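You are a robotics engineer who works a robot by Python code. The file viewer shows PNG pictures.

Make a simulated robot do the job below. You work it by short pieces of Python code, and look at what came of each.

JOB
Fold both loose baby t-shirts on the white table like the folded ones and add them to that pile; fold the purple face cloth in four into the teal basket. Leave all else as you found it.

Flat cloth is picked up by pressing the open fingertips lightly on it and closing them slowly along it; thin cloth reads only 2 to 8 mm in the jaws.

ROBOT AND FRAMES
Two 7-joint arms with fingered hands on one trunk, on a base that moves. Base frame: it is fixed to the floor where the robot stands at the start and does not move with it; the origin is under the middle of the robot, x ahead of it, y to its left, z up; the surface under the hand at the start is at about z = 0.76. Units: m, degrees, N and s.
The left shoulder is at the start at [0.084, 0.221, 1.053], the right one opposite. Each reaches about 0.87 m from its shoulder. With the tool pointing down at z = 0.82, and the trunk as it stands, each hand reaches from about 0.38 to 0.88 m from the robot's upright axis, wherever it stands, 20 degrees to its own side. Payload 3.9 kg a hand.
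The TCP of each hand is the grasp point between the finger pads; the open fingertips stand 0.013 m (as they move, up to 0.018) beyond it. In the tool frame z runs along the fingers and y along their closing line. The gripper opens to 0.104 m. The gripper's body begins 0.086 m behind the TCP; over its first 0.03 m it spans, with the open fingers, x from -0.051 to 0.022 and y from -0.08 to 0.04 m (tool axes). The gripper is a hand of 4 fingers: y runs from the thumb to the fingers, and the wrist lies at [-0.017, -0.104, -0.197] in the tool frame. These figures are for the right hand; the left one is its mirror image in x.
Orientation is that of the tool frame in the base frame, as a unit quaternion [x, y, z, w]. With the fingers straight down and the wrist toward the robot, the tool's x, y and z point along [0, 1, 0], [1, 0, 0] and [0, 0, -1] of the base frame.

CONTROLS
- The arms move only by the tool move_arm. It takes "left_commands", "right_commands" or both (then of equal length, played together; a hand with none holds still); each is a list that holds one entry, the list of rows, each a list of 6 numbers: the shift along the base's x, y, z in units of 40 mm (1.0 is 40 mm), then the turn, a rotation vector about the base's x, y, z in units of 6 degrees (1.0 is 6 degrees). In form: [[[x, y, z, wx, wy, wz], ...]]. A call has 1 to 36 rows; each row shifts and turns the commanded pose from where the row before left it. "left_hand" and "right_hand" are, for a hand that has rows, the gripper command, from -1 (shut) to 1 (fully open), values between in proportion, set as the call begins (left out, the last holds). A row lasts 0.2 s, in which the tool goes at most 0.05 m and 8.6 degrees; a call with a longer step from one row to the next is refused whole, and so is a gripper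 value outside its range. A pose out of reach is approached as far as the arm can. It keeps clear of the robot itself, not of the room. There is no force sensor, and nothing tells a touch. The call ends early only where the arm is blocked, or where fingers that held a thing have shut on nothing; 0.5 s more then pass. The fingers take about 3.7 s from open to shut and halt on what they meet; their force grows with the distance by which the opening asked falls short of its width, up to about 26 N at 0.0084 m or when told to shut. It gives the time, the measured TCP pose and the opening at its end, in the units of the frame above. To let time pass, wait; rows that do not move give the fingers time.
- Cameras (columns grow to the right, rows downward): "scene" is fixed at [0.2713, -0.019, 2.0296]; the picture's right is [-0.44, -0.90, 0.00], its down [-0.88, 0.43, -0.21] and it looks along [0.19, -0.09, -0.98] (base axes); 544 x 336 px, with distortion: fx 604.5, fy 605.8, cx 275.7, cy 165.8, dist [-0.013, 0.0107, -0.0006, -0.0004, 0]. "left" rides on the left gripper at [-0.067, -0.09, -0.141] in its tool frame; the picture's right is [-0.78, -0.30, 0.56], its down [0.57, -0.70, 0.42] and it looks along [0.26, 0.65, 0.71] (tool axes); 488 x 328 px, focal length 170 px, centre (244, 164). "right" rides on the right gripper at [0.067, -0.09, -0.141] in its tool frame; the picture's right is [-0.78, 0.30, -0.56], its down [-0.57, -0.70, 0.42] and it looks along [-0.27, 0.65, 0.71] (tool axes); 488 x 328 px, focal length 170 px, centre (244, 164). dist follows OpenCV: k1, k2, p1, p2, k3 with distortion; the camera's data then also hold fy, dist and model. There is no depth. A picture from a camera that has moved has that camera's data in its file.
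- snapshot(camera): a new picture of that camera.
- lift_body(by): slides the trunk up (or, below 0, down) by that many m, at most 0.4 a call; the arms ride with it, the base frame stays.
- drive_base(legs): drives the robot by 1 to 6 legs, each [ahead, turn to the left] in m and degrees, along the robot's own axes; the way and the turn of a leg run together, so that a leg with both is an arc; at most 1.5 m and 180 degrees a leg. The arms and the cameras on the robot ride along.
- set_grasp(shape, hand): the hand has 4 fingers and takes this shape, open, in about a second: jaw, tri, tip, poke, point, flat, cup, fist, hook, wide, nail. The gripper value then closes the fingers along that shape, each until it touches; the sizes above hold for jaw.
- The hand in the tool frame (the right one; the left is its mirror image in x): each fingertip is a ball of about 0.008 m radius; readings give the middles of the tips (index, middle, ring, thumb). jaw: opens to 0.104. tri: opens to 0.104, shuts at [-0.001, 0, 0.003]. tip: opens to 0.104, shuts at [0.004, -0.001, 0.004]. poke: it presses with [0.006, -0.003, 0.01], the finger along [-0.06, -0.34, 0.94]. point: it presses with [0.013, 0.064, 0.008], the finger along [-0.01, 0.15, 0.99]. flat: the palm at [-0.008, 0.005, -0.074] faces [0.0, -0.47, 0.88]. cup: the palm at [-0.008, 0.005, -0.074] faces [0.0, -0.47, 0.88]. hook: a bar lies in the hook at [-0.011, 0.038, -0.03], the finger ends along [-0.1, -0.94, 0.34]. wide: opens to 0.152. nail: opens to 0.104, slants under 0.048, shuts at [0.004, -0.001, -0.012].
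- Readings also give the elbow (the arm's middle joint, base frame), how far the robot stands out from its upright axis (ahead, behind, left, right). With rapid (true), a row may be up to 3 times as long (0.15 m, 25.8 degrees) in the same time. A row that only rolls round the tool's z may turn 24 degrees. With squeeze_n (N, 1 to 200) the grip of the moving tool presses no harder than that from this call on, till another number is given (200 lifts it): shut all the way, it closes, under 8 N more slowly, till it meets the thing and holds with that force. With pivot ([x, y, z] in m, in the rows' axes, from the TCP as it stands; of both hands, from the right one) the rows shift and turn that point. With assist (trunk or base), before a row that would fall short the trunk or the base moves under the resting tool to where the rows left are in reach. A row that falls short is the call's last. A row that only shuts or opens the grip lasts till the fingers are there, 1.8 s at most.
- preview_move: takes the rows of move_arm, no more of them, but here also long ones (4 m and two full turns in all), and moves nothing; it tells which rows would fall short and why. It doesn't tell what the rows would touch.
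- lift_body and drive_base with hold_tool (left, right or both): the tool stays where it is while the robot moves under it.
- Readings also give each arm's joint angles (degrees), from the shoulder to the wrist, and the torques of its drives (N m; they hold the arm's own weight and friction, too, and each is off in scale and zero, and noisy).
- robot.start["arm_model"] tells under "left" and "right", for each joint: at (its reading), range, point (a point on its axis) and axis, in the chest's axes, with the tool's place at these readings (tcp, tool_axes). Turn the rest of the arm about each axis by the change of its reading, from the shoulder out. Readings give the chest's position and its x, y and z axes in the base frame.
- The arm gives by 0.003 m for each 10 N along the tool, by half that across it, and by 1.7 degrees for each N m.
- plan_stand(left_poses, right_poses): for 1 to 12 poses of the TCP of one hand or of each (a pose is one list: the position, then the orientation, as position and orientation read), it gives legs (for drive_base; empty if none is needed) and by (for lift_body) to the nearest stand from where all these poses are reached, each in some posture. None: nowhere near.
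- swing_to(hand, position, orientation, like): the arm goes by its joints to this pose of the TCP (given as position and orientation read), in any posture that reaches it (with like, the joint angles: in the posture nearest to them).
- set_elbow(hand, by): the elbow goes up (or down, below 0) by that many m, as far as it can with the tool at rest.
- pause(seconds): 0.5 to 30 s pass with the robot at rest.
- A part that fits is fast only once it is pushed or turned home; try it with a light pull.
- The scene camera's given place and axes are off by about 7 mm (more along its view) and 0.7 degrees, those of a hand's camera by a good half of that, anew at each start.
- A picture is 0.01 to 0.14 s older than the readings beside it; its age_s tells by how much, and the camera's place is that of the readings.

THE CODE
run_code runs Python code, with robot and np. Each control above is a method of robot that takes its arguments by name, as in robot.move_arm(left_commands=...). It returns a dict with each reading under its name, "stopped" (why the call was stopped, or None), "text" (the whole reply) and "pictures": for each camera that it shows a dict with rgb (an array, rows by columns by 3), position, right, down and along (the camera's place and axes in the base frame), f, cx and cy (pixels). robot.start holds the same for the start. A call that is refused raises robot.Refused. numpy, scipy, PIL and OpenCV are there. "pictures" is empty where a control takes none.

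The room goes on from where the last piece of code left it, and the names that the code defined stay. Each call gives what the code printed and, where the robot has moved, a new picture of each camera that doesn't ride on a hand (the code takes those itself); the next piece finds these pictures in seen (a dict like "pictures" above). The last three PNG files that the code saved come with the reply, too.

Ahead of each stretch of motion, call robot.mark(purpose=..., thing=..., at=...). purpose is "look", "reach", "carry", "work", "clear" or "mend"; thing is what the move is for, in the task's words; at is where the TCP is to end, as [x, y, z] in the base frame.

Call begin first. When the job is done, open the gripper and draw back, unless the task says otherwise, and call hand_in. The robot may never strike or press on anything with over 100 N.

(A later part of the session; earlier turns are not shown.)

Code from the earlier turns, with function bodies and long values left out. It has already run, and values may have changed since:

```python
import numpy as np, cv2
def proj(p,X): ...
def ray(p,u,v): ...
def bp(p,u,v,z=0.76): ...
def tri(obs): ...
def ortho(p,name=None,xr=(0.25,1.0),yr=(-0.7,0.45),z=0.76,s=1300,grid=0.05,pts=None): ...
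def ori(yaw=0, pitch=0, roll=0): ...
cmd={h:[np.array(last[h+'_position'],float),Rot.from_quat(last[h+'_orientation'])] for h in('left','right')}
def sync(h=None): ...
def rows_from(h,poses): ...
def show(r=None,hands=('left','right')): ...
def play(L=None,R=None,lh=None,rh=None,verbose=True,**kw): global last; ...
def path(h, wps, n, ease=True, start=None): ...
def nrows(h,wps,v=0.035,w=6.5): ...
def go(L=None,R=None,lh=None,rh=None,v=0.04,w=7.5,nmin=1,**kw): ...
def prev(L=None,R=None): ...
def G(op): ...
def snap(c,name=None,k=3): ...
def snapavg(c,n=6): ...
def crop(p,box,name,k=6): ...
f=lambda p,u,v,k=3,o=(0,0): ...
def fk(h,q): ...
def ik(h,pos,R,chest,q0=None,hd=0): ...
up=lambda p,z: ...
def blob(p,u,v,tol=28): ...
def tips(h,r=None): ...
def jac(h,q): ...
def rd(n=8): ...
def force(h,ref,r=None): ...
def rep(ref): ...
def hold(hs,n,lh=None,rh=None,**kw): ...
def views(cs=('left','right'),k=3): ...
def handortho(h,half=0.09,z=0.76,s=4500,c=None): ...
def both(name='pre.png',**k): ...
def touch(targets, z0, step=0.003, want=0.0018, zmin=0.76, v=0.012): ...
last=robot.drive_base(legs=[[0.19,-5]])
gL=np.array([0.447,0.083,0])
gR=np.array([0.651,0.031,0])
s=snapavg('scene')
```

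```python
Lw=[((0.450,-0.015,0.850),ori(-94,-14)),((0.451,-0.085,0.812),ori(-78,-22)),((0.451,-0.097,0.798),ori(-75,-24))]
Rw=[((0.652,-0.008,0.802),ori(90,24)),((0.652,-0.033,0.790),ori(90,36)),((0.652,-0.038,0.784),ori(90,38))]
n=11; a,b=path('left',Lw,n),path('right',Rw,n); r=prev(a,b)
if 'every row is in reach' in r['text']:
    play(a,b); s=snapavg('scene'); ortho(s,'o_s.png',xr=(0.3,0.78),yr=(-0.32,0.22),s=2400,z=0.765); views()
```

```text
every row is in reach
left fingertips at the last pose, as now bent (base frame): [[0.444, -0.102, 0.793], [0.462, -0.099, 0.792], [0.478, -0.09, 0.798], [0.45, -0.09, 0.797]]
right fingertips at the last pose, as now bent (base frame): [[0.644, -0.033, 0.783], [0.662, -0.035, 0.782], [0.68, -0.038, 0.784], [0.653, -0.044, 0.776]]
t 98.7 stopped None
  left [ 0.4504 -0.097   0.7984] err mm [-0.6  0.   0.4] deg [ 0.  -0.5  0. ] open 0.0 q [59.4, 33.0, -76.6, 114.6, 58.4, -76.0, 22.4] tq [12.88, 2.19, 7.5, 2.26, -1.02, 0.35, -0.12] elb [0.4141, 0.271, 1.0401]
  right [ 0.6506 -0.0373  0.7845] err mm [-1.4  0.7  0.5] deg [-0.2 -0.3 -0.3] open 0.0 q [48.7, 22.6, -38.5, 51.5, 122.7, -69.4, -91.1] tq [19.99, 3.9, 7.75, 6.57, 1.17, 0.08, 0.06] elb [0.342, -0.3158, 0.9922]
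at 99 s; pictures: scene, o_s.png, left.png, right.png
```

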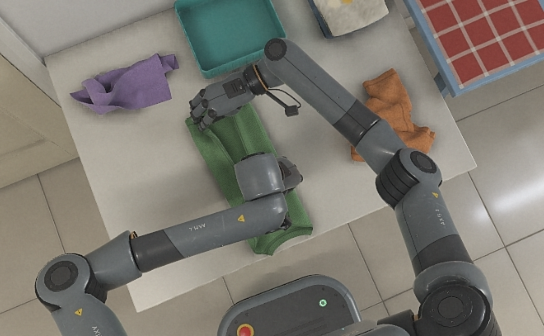

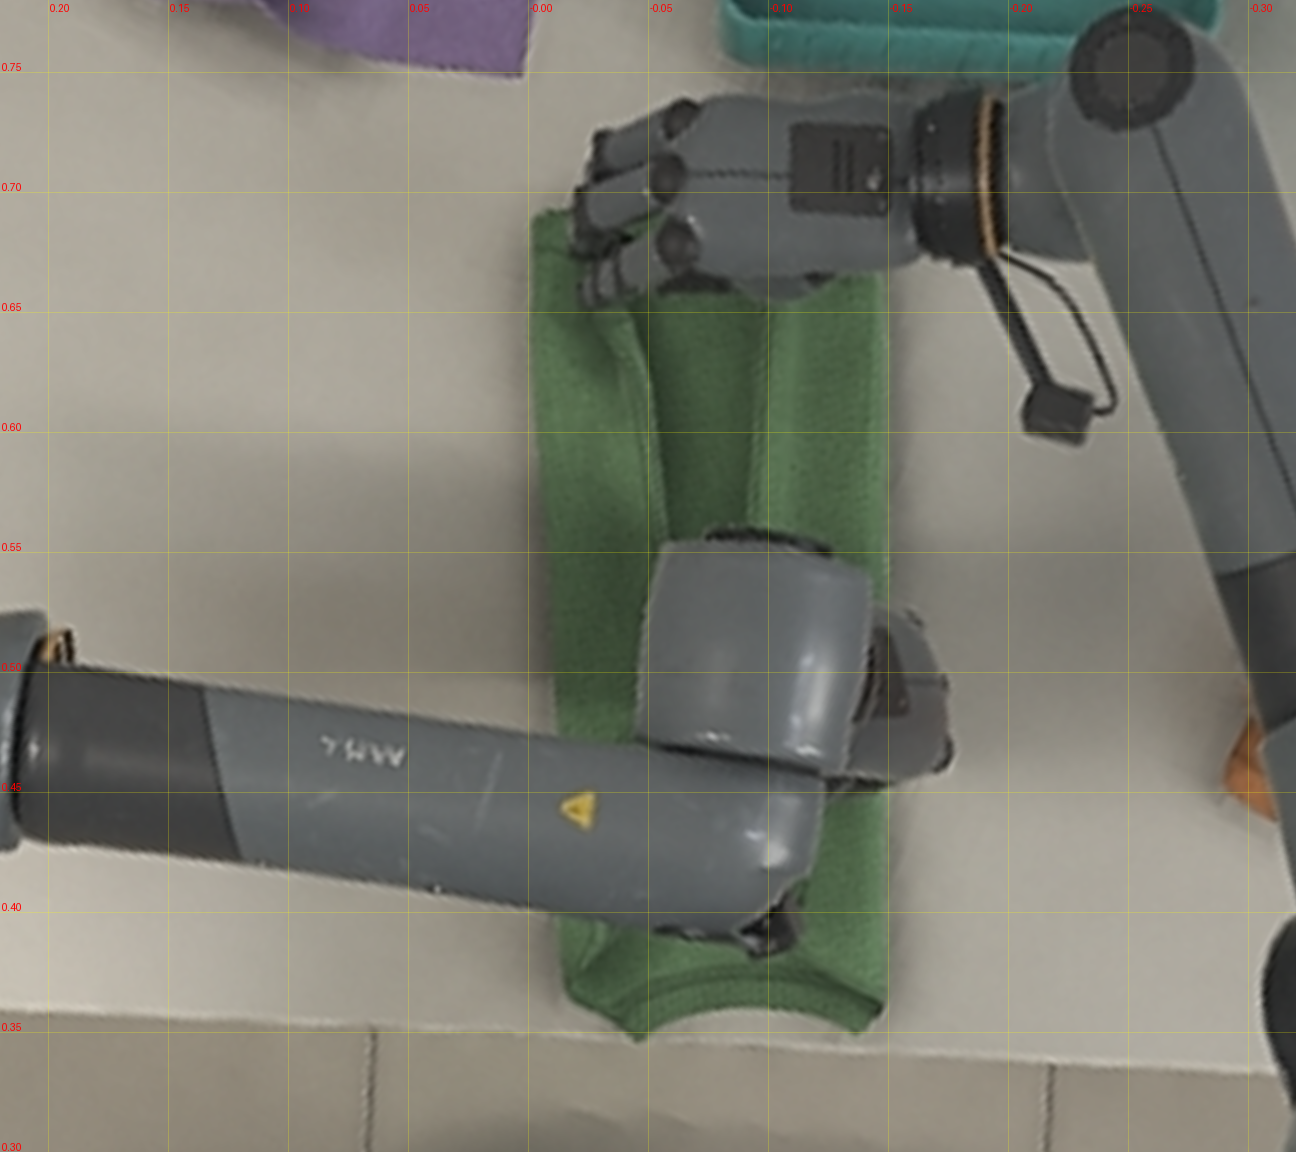

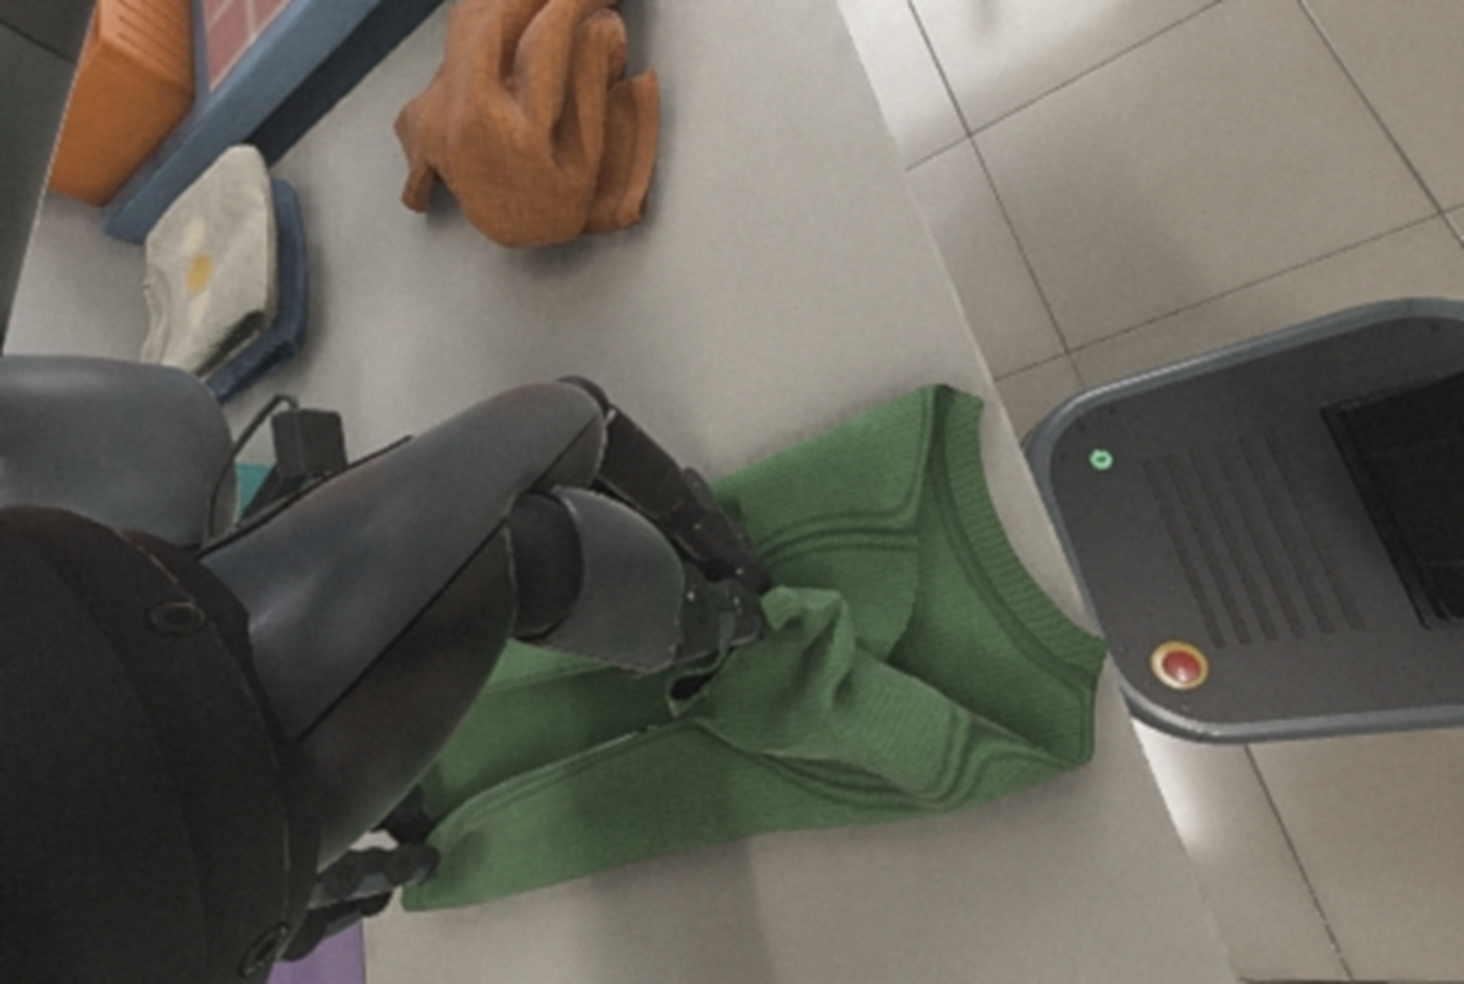

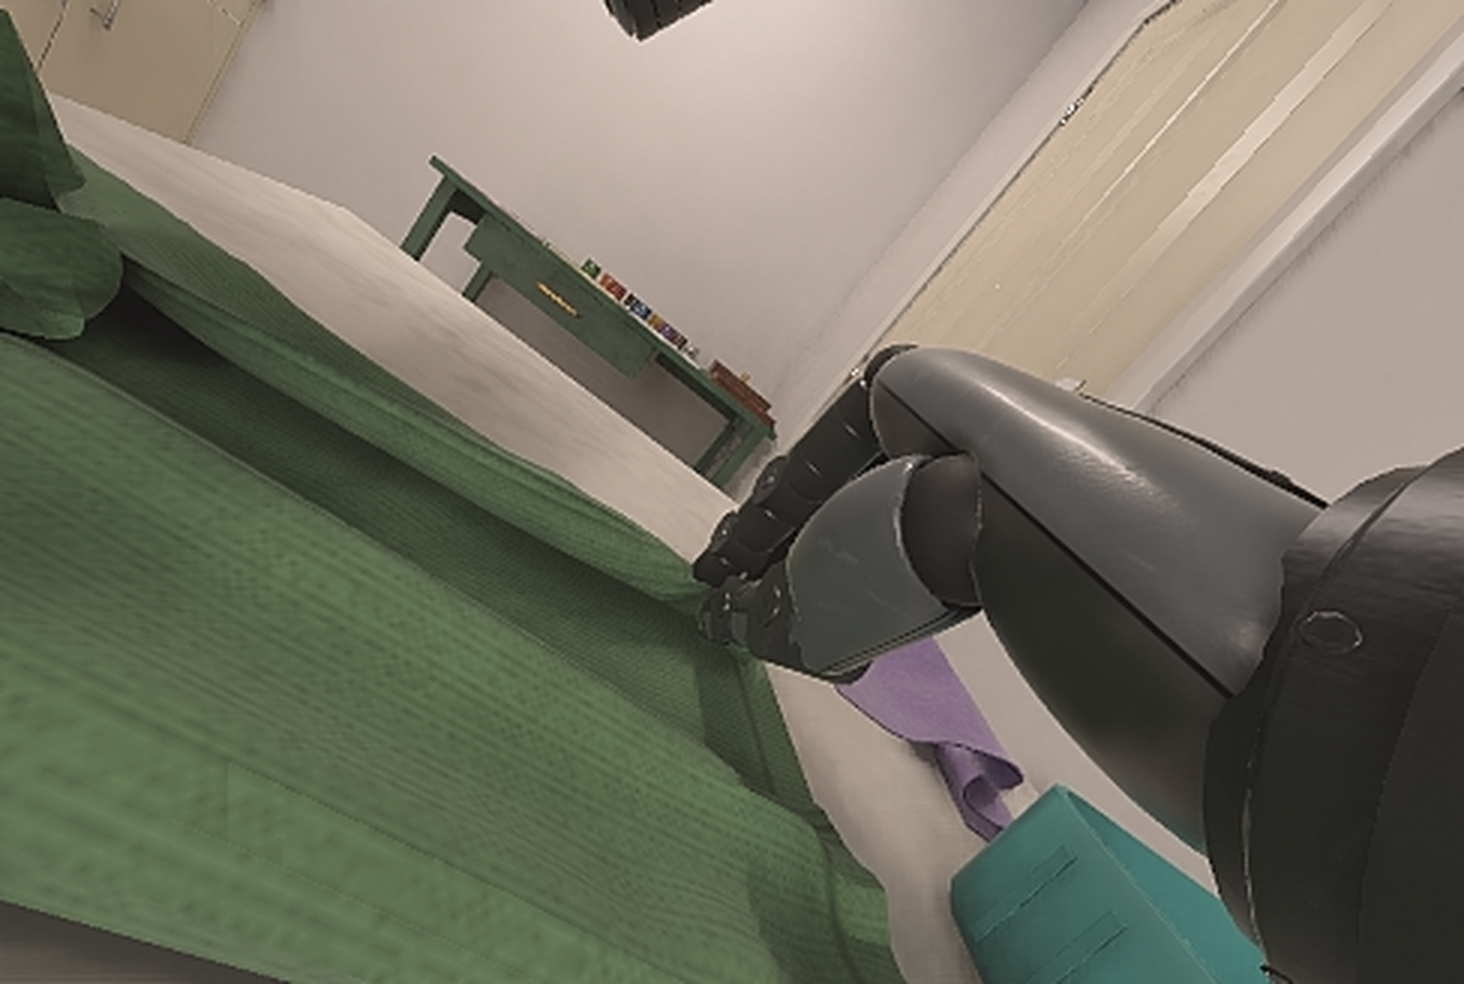

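```python
go(L=[((0.451,-0.108,0.786),ori(-75,-24))],R=[((0.652,-0.046,0.783),ori(90,38))],v=0.01,verbose=False)
robot.mark(purpose='clear',thing='green t-shirt',at=[0.47,0.06,0.87])
hold('lr',1,G(0.028),G(0.024),verbose=False)
go(L=[((0.451,-0.128,0.791),ori(-75,-20)),((0.452,-0.120,0.835),ori(-72,-12)),((0.50,0.06,0.88),ori(-60,0))],R=[((0.652,-0.066,0.790),ori(90,36)),((0.645,-0.12,0.84),ori(84,20)),((0.60,-0.24,0.88),ori(60,4))],v=0.03)
s=snapavg('scene'); ortho(s,'o_s.png',xr=(0.3,0.78),yr=(-0.32,0.22),s=2400,z=0.77); views()
```

```text
t 103.8 stopped None
  left [0.4992 0.0602 0.8801] err mm [-0.8  0.2  0.1] deg [-0.2 -0.1 -0.2] open 0.0277 q [38.3, 79.6, -54.9, 140.6, 60.7, -46.5, 19.6] tq [10.35, 5.93, 6.67, 0.77, -1.03, 0.59, -0.03] elb [0.2849, 0.461, 1.119]
  right [ 0.5991 -0.2393  0.8803] err mm [-0.9  0.7  0.3] deg [ 0.  -0.   0.1] open 0.0245 q [47.3, 73.2, -51.9, 109.4, 99.5, -48.1, -28.3] tq [15.18, 7.95, 13.87, 1.58, -0.62, 0.78, 0.01] elb [0.238, -0.4969, 1.118]
at 104 s; pictures: scene, o_s.png, left.png, right.png
```

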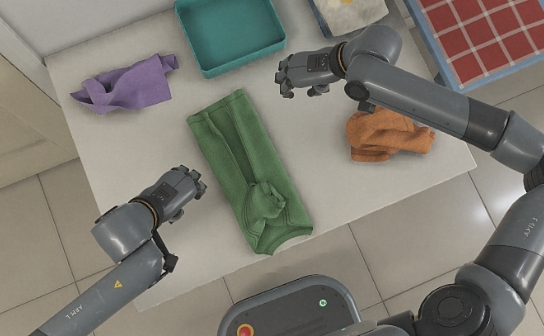

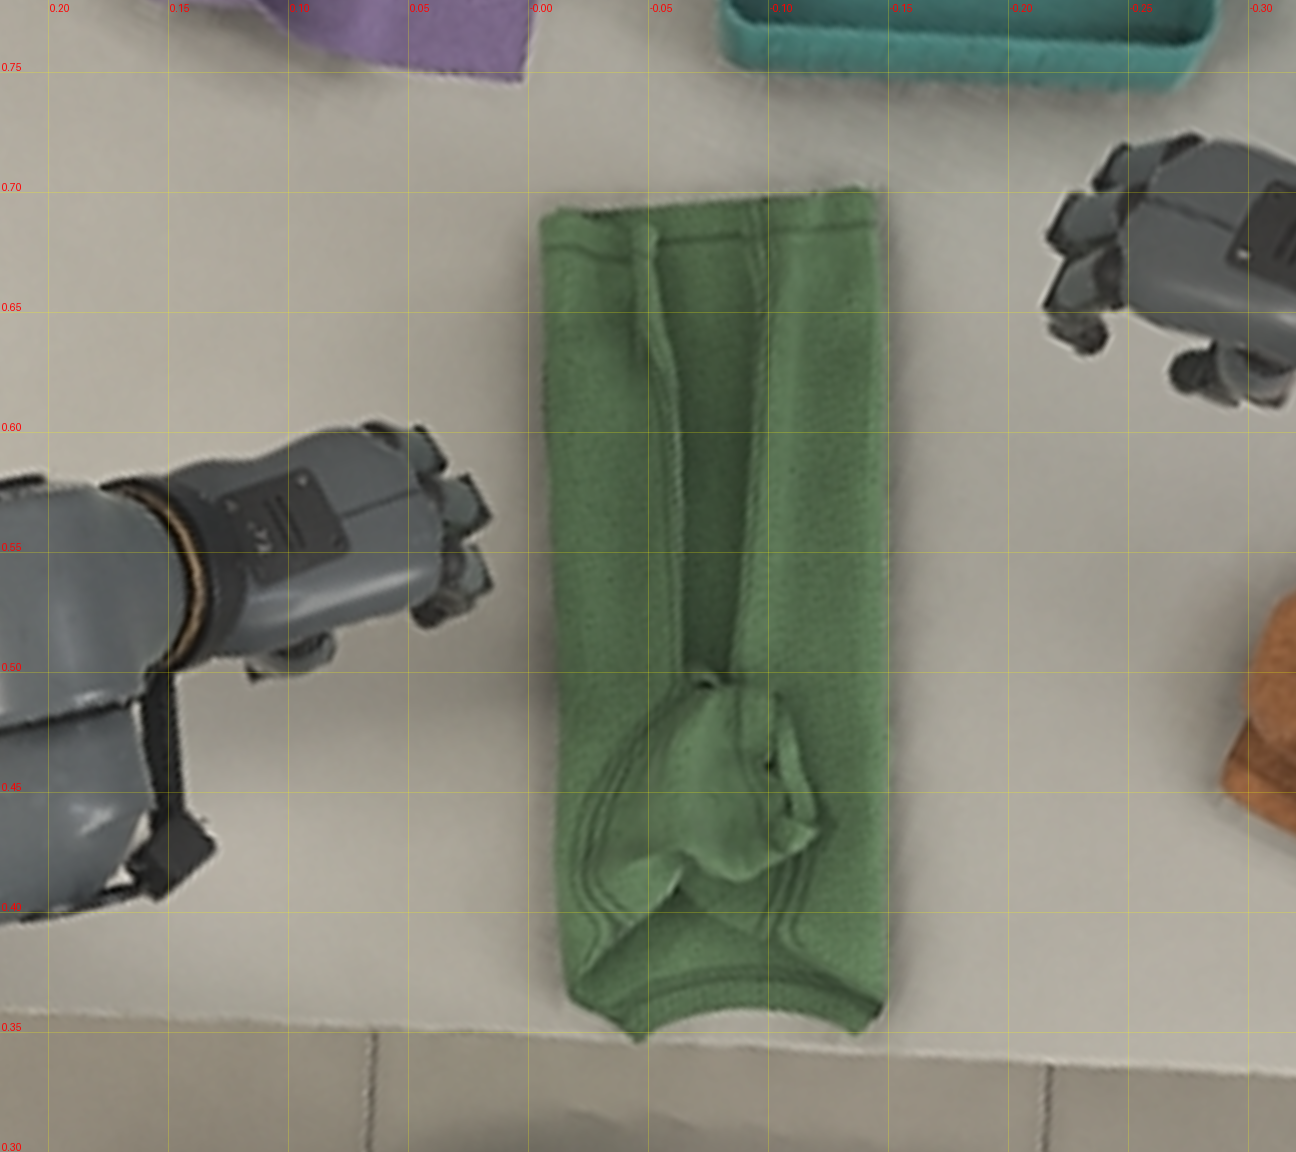

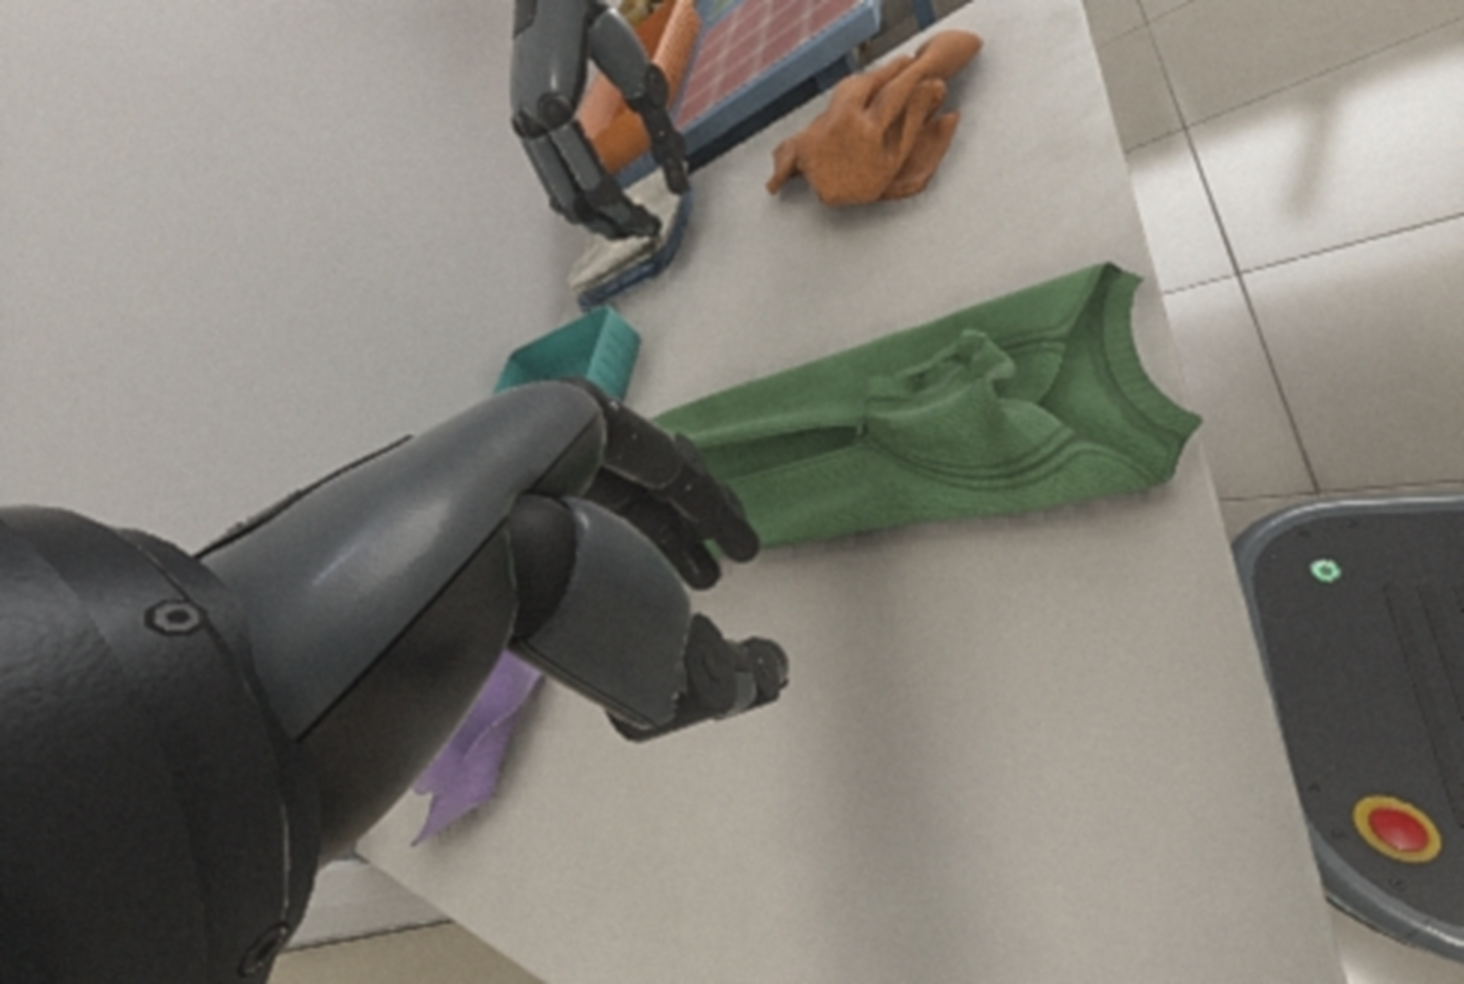

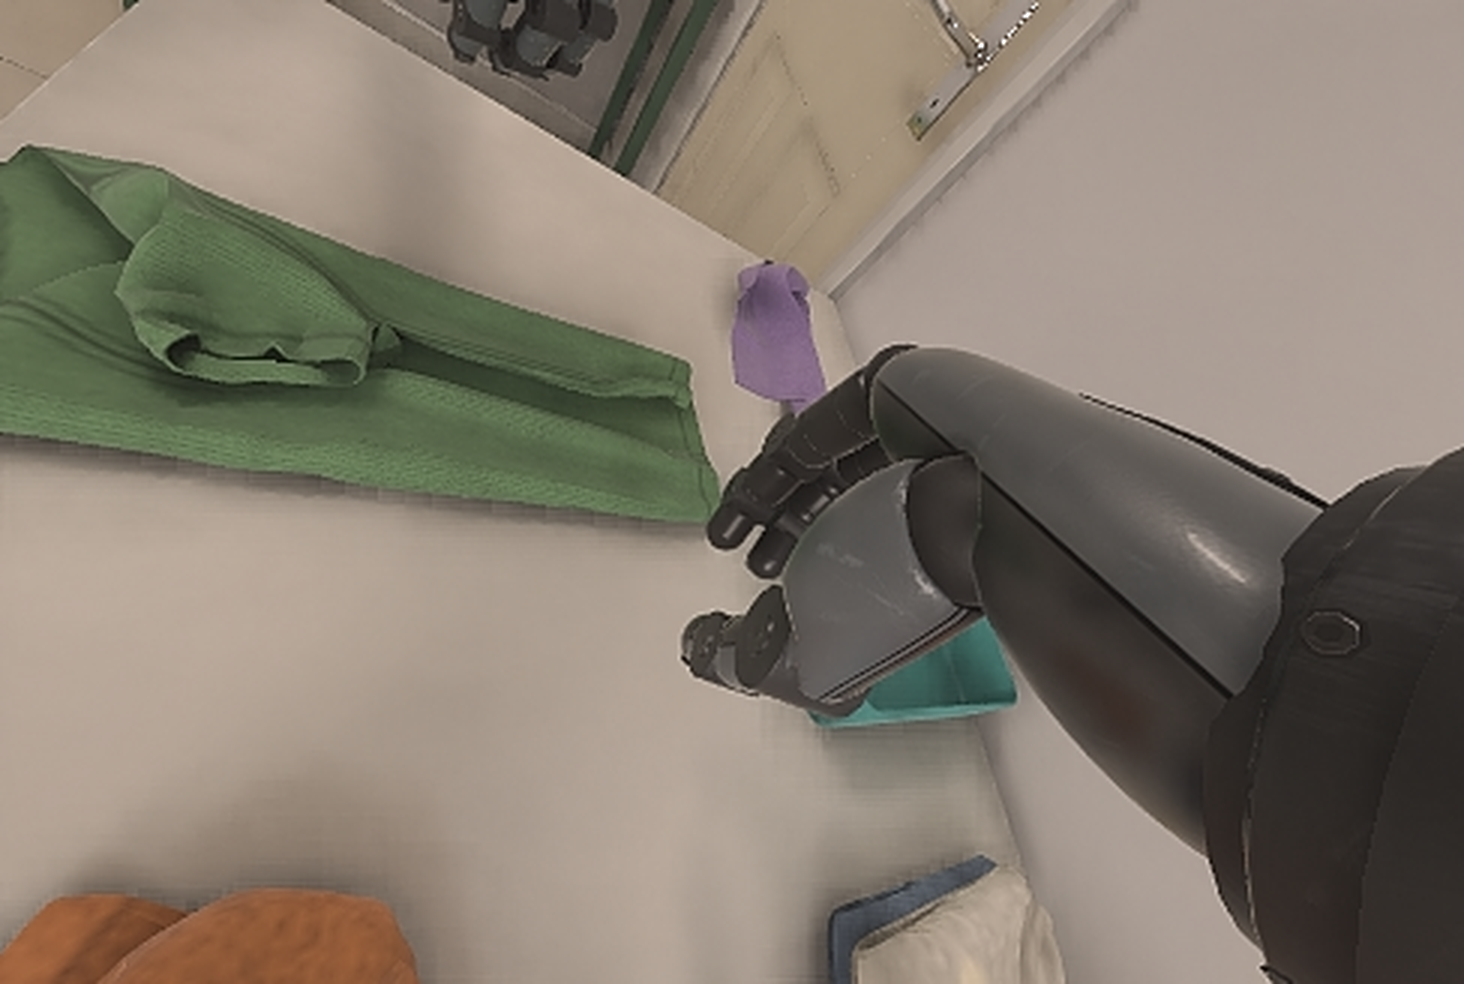

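```python
oL=lambda p=0: ori(-16,p,-11); oR=lambda p=0: ori(22,p,11)
tests=[('Lg','left',(0.674,-0.024,0.772),oL()),('Rg','right',(0.682,-0.128,0.772),oR()),('Lm','left',(0.53,-0.03,0.90),oL(15)),('Rm','right',(0.535,-0.133,0.90),oR(15)),
('Le','left',(0.39,-0.032,0.79),oL(30)),('Re','right',(0.395,-0.136,0.79),oR(30)),('Le0','left',(0.39,-0.032,0.79),oL(10)),('Re0','right',(0.395,-0.136,0.79),oR(10)),
('fold','right',(0.53,-0.08,0.772),ori(0)),('hang','right',(0.88,-0.44,0.99),ori(0,45)),('hang2','right',(0.88,-0.44,0.99),ori(0,20)),('end','right',(0.72,-0.44,0.82),ori(0,45))]
for bx,hd,dz in [(0.051,-5.2,0.1),(0.051,-5.2,0.16),(0.051,-5.2,0.22),(0.0,-5.2,0.16)]:
    print('base',bx,hd,'trunk',dz,[(n,round(ik(h,p,R,np.array([bx,-0.008,1.0475+dz]),hd=hd)[1])) for n,h,p,R in tests])
gL=np.array([0.674,-0.024,0]); gR=np.array([0.682,-0.128,0])
Lw=[((0.64,0.0,0.85),ori(-25,0,-9)),(up(gL,0.80),oL())]; Rw=[((0.67,-0.15,0.85),ori(30,0,9)),(up(gR,0.80),oR())]
r=prev(path('left',Lw,10),path('right',Rw,10))
```

```text
base 0.051 -5.2 trunk 0.1 [('Lg', 0), ('Rg', 0), ('Lm', 0), ('Rm', 0), ('Le', 0), ('Re', 0), ('Le0', 0), ('Re0', 0), ('fold', 0), ('hang', 0), ('hang2', 0), ('end', 0)]
base 0.051 -5.2 trunk 0.16 [('Lg', 0), ('Rg', 0), ('Lm', 0), ('Rm', 0), ('Le', 0), ('Re', 0), ('Le0', 0), ('Re0', 0), ('fold', 0), ('hang', 0), ('hang2', 0), ('end', 0)]
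base 0.051 -5.2 trunk 0.22 [('Lg', 0), ('Rg', 0), ('Lm', 0), ('Rm', 0), ('Le', 0), ('Re', 0), ('Le0', 0), ('Re0', 0), ('fold', 0), ('hang', 0), ('hang2', 6), ('end', 0)]
base 0.0 -5.2 trunk 0.16 [('Lg', 0), ('Rg', 0), ('Lm', 0), ('Rm', 0), ('Le', 0), ('Re', 0), ('Le0', 0), ('Re0', 0), ('fold', 0), ('hang', 15), ('hang2', 40), ('end', 0)]
every row is in reach
left fingertips at the last pose, as now bent (base frame): [[0.692, -0.039, 0.798], [0.697, -0.02, 0.794], [0.703, -0.001, 0.793], [0.651, -0.018, 0.797]]
right fingertips at the last pose, as now bent (base frame): [[0.696, -0.112, 0.798], [0.703, -0.13, 0.794], [0.711, -0.149, 0.794], [0.661, -0.135, 0.797]]
at 104 s; pictures: scene
```

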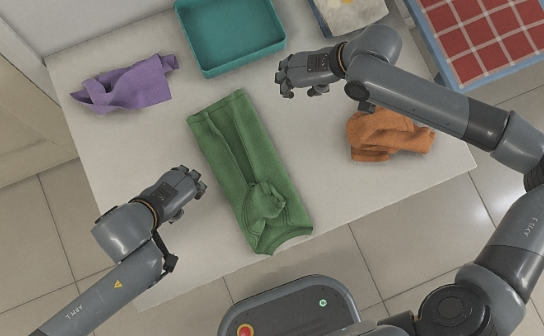

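```python
print(last['time_s'], cmd['left'][0], cmd['right'][0])
robot.mark(purpose='reach',thing='green t-shirt (hem corners)',at=list(up(gL,0.773)))
go(L=Lw,R=Rw,lh=G(0.032),rh=G(0.032))
both(z=0.765); views()
```

```text
103.8 [0.5  0.06 0.88] [ 0.6  -0.24  0.88]
t 105.9 stopped None
  left [ 0.6731 -0.0243  0.7997] err mm [-0.9 -0.3 -0.3] deg [ 0.2 -0.2  0. ] open 0.031 q [44.4, 40.9, -60.4, 98.0, 33.0, -55.6, 61.3] tq [14.81, 3.89, 7.48, 3.05, -1.28, 0.59, -0.04] elb [0.3689, 0.3299, 1.0029]
  right [ 0.6815 -0.1281  0.7994] err mm [-0.5 -0.1 -0.6] deg [-0.1  0.2 -0. ] open 0.031 q [52.4, 46.7, -65.7, 92.5, 56.4, -43.5, 36.6] tq [18.39, 4.78, 13.27, 2.95, -1.48, 0.86, 0.03] elb [0.3188, -0.4131, 1.0461]
at 106 s; pictures: scene, pre.png, left.png, right.png
```

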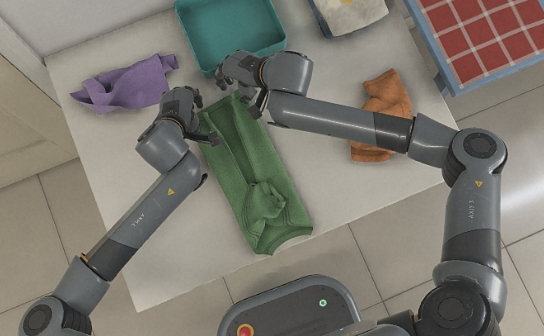

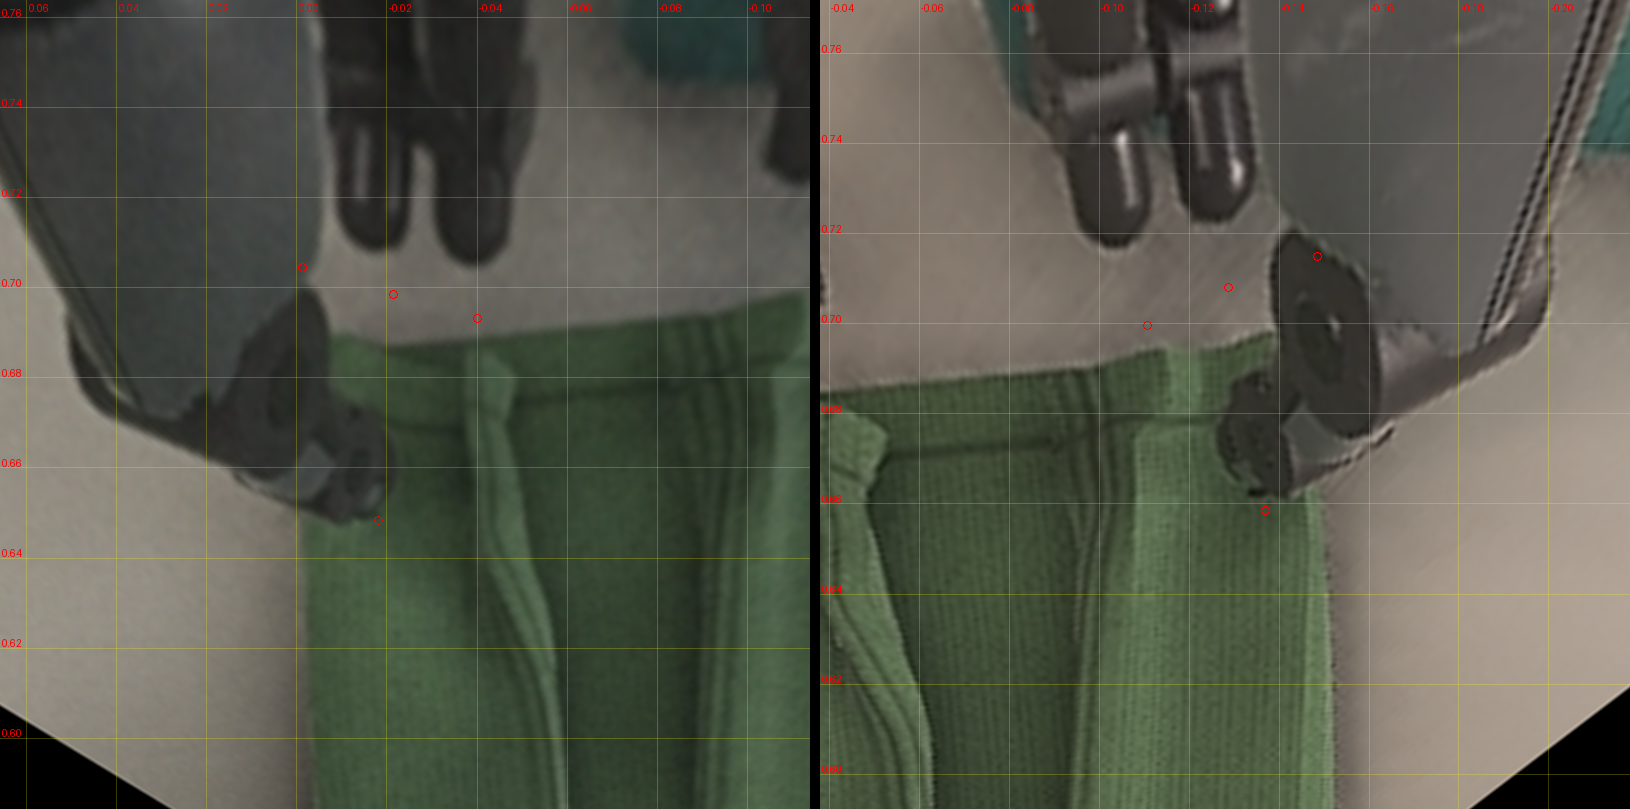

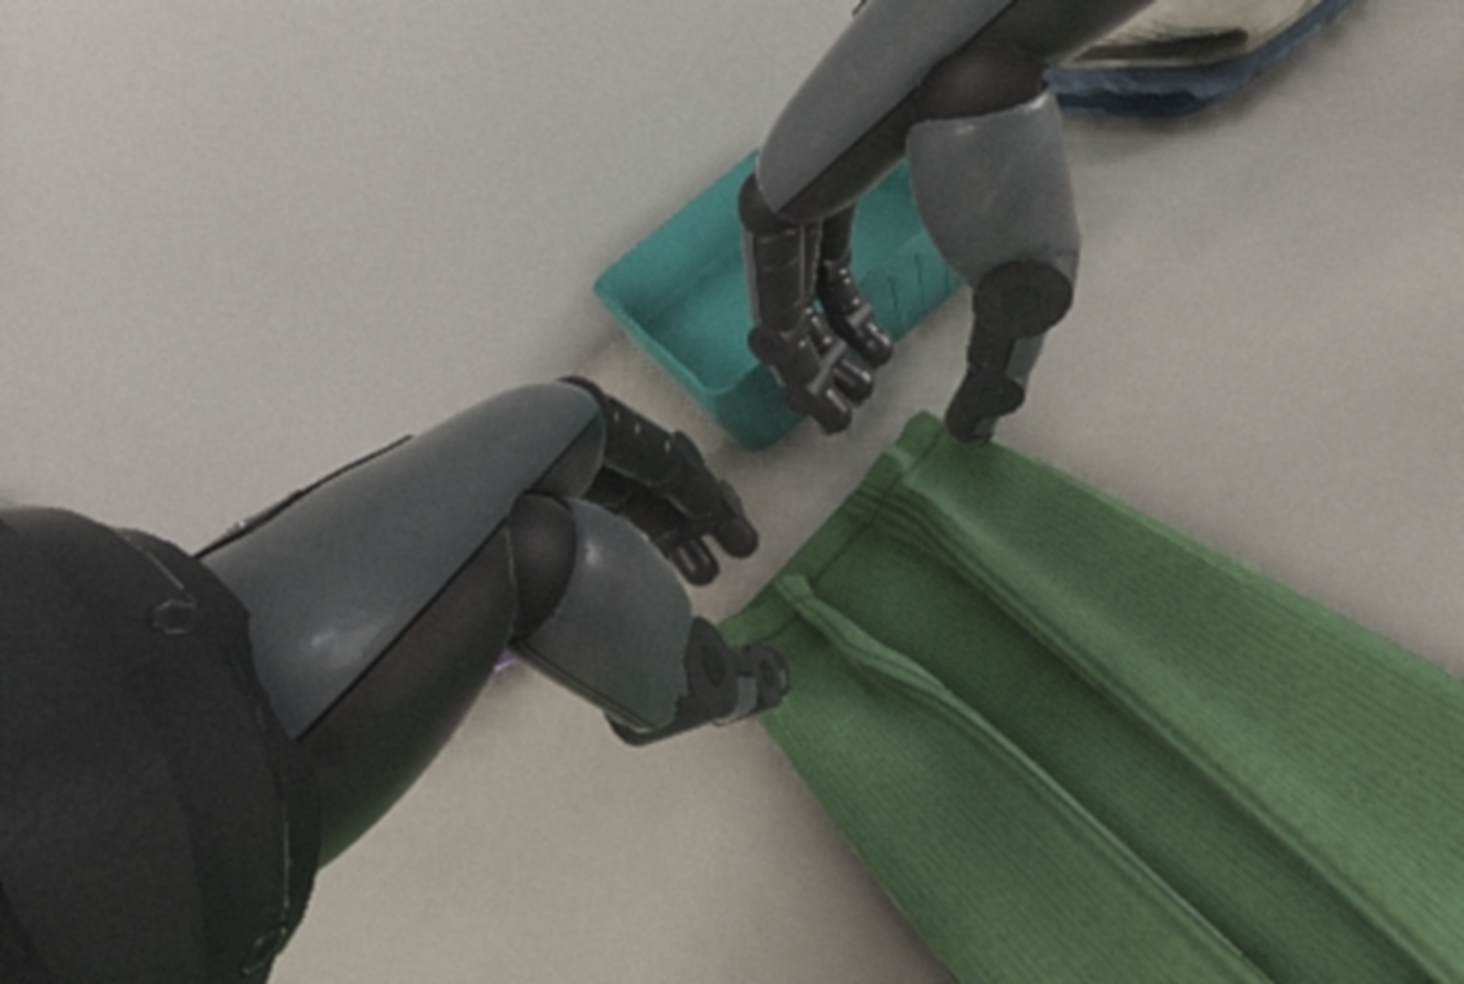

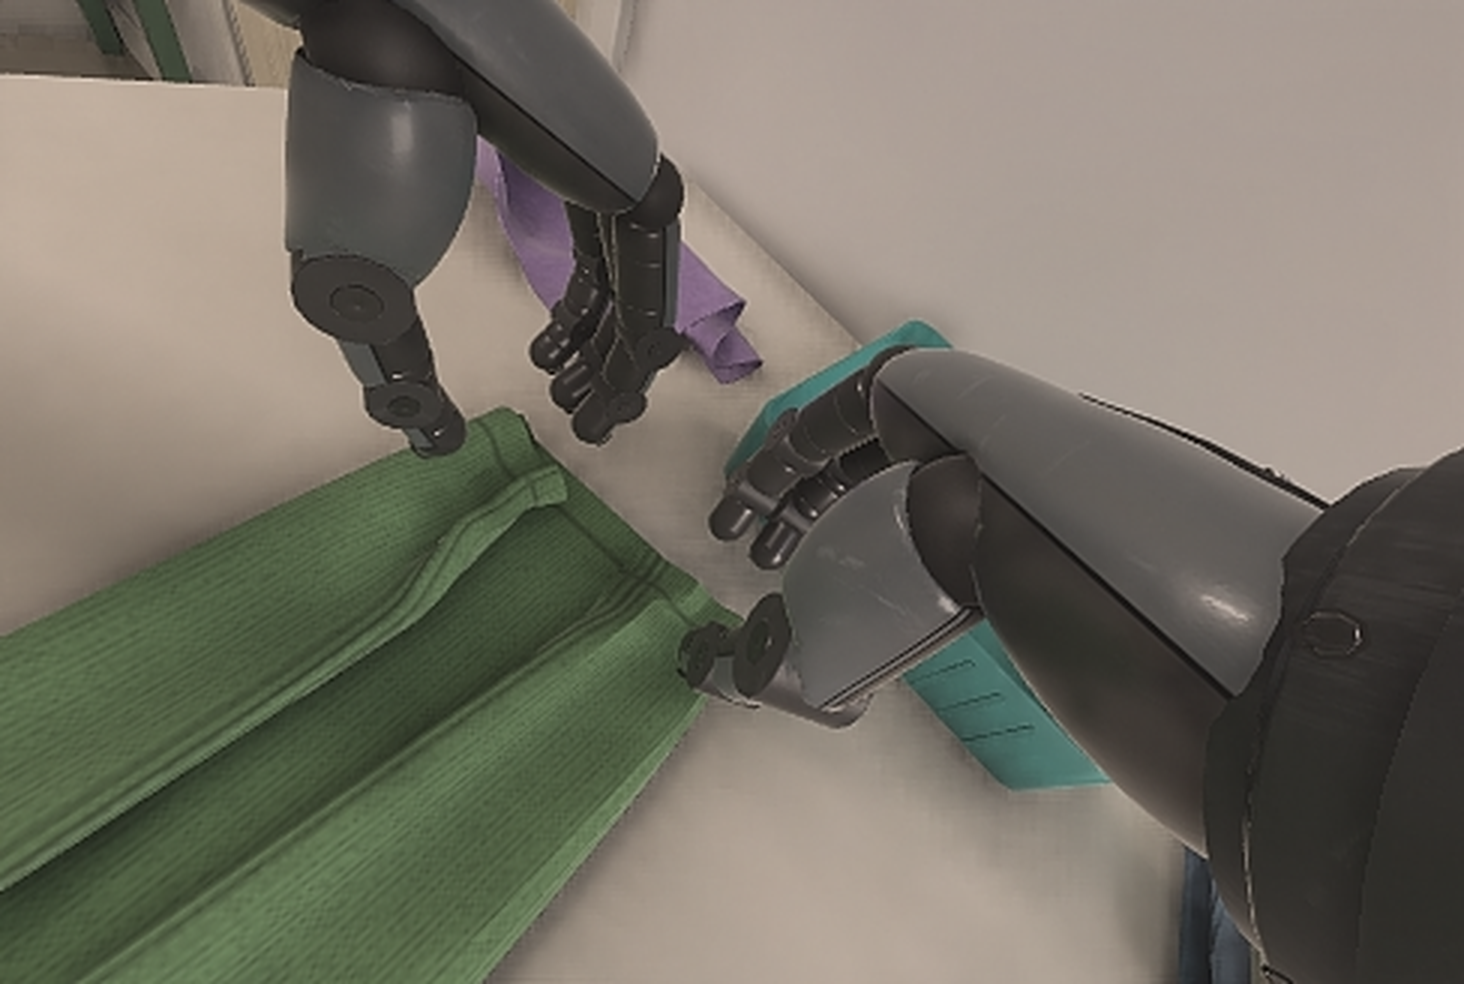

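```python
gL=np.array([0.673,-0.024,0]); gR=np.array([0.680,-0.127,0])
z=touch({'left':(gL,oL()),'right':(gR,oR())},{'left':0.7715,'right':0.7692})
hold('lr',1,-1,-1)
robot.mark(purpose='work',thing='green t-shirt (fold in half)',at=[0.39,-0.03,0.79])
go(L=[((0.662,-0.024,0.812),oL(2)),((0.635,-0.025,0.85),oL(6))],R=[((0.669,-0.128,0.810),oR(2)),((0.640,-0.129,0.848),oR(6))],v=0.018)
views()
```

```text
touch {'left': (0.7715, np.float64(2.5)), 'right': (0.7692, np.float64(2.7))}
t 109.3 stopped None
  left [ 0.6718 -0.0249  0.7746] err mm [-1.2 -0.9  3.1] deg [ 0.1 -0.4 -0.1] open 0.0 q [42.7, 39.2, -61.5, 94.9, 30.5, -52.7, 61.2] tq [12.44, 4.31, 5.68, 1.81, -0.83, 0.05, -0.18] elb [0.363, 0.3239, 0.992]
  right [ 0.6789 -0.1256  0.7728] err mm [-1.1  1.4  3.6] deg [-0.1 -0.   0.1] open 0.0 q [50.5, 44.6, -66.6, 89.8, 54.2, -40.9, 36.2] tq [15.58, 5.5, 10.91, 2.11, -1.37, 0.44, -0.07] elb [0.317, -0.4059, 1.0322]
t 111.0 stopped None
  left [ 0.6346 -0.0258  0.8511] err mm [-0.4 -0.8  1.1] deg [ 0.1 -0.1  0.1] open 0.0 q [40.0, 46.0, -57.8, 113.1, 24.0, -61.1, 68.9] tq [13.63, 4.19, 7.35, 2.74, -1.2, 0.37, -0.16] elb [0.35, 0.357, 1.0032]
  right [ 0.6386 -0.1288  0.8485] err mm [-1.4  0.2  0.5] deg [-0.1  0.2  0.2] open 0.0 q [46.3, 56.6, -61.5, 110.3, 45.8, -43.8, 47.5] tq [16.38, 5.19, 13.52, 2.97, -1.47, 0.76, -0.04] elb [0.28, -0.4541, 1.054]
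at 111 s; pictures: scene, left.png, right.png
```

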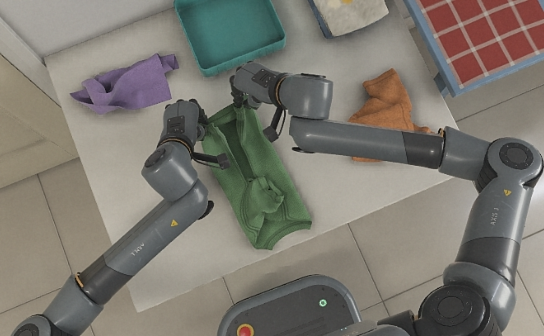

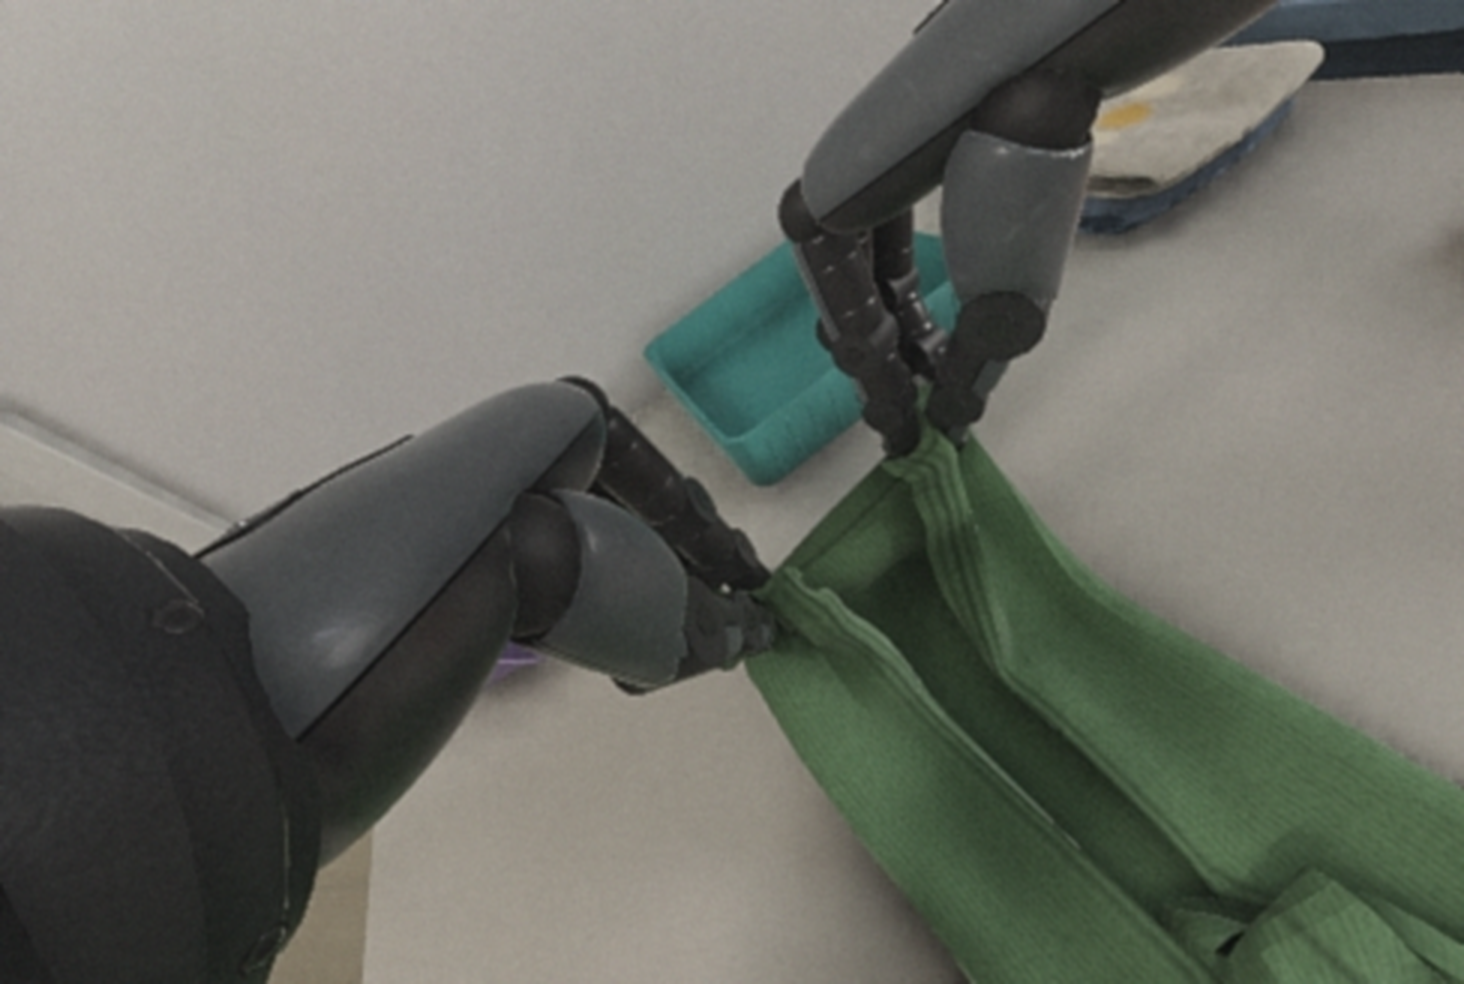

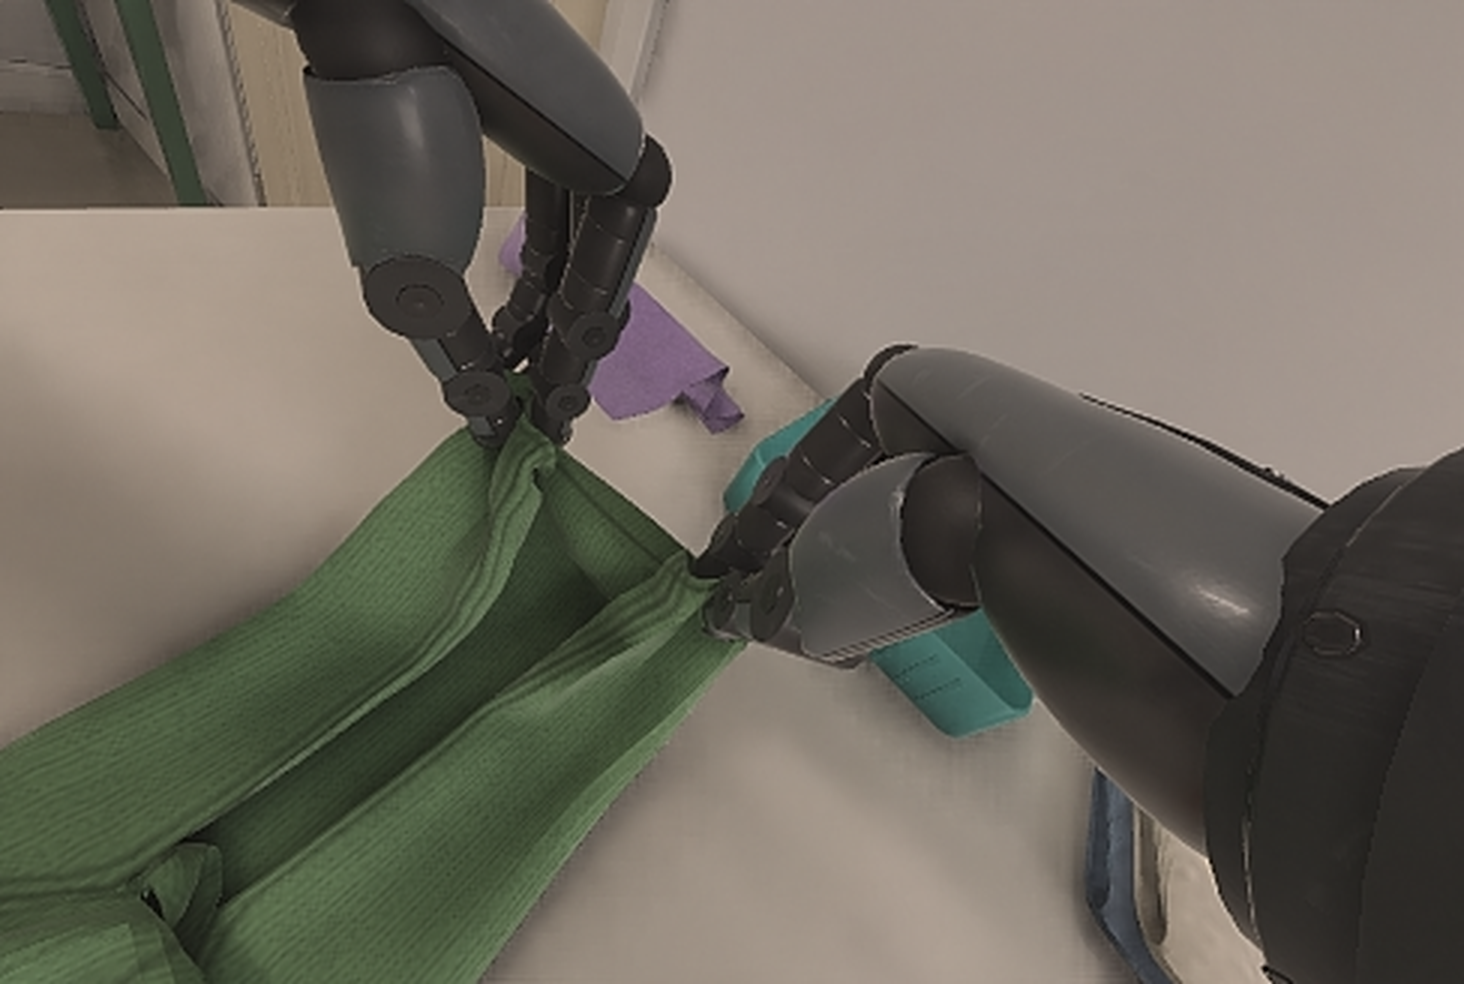

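```python
W=[(0.56,0.892,14),(0.47,0.868,25),(0.402,0.806,35)]
Lw=[((x,-0.027-0.002*i/2,z),oL(p)) for i,(x,z,p) in enumerate(W)]; Rw=[((x+0.002,-0.131-0.002*i/2,z-0.002),oR(p)) for i,(x,z,p) in enumerate(W)]
n=16; a,b=path('left',Lw,n),path('right',Rw,n); r=prev(a,b)
if 'every row is in reach' in r['text']:
    play(a,b); s=snapavg('scene'); ortho(s,'o_s.png',xr=(0.3,0.62),yr=(-0.25,0.1),s=3000,z=0.77); views()
```

```text
every row is in reach
left fingertips at the last pose, as now bent (base frame): [[0.406, -0.038, 0.806], [0.41, -0.021, 0.803], [0.41, -0.002, 0.8], [0.396, -0.029, 0.798]]
right fingertips at the last pose, as now bent (base frame): [[0.405, -0.125, 0.804], [0.414, -0.14, 0.801], [0.414, -0.159, 0.799], [0.399, -0.135, 0.796]]
t 114.7 stopped None
  left [ 0.4006 -0.0297  0.8063] err mm [-1.4 -0.7  0.3] deg [ 0.1 -0.  -0.2] open 0.0 q [6.9, 48.6, -82.2, 126.8, -62.4, -67.7, 106.2] tq [3.32, 2.56, 2.43, 5.99, -1.09, -0.17, -0.13] elb [0.1949, 0.4001, 0.9361]
  right [ 0.4027 -0.1329  0.8042] err mm [-1.3  0.1  0.2] deg [-0.2  0.   0.1] open 0.0 q [-37.4, 41.6, -31.7, 129.5, -51.8, -6.8, 76.4] tq [0.24, 2.96, 3.13, 9.41, -0.43, 0.37, 0.02] elb [-0.0701, -0.3889, 0.963]
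at 115 s; pictures: scene, o_s.png, left.png, right.png
```

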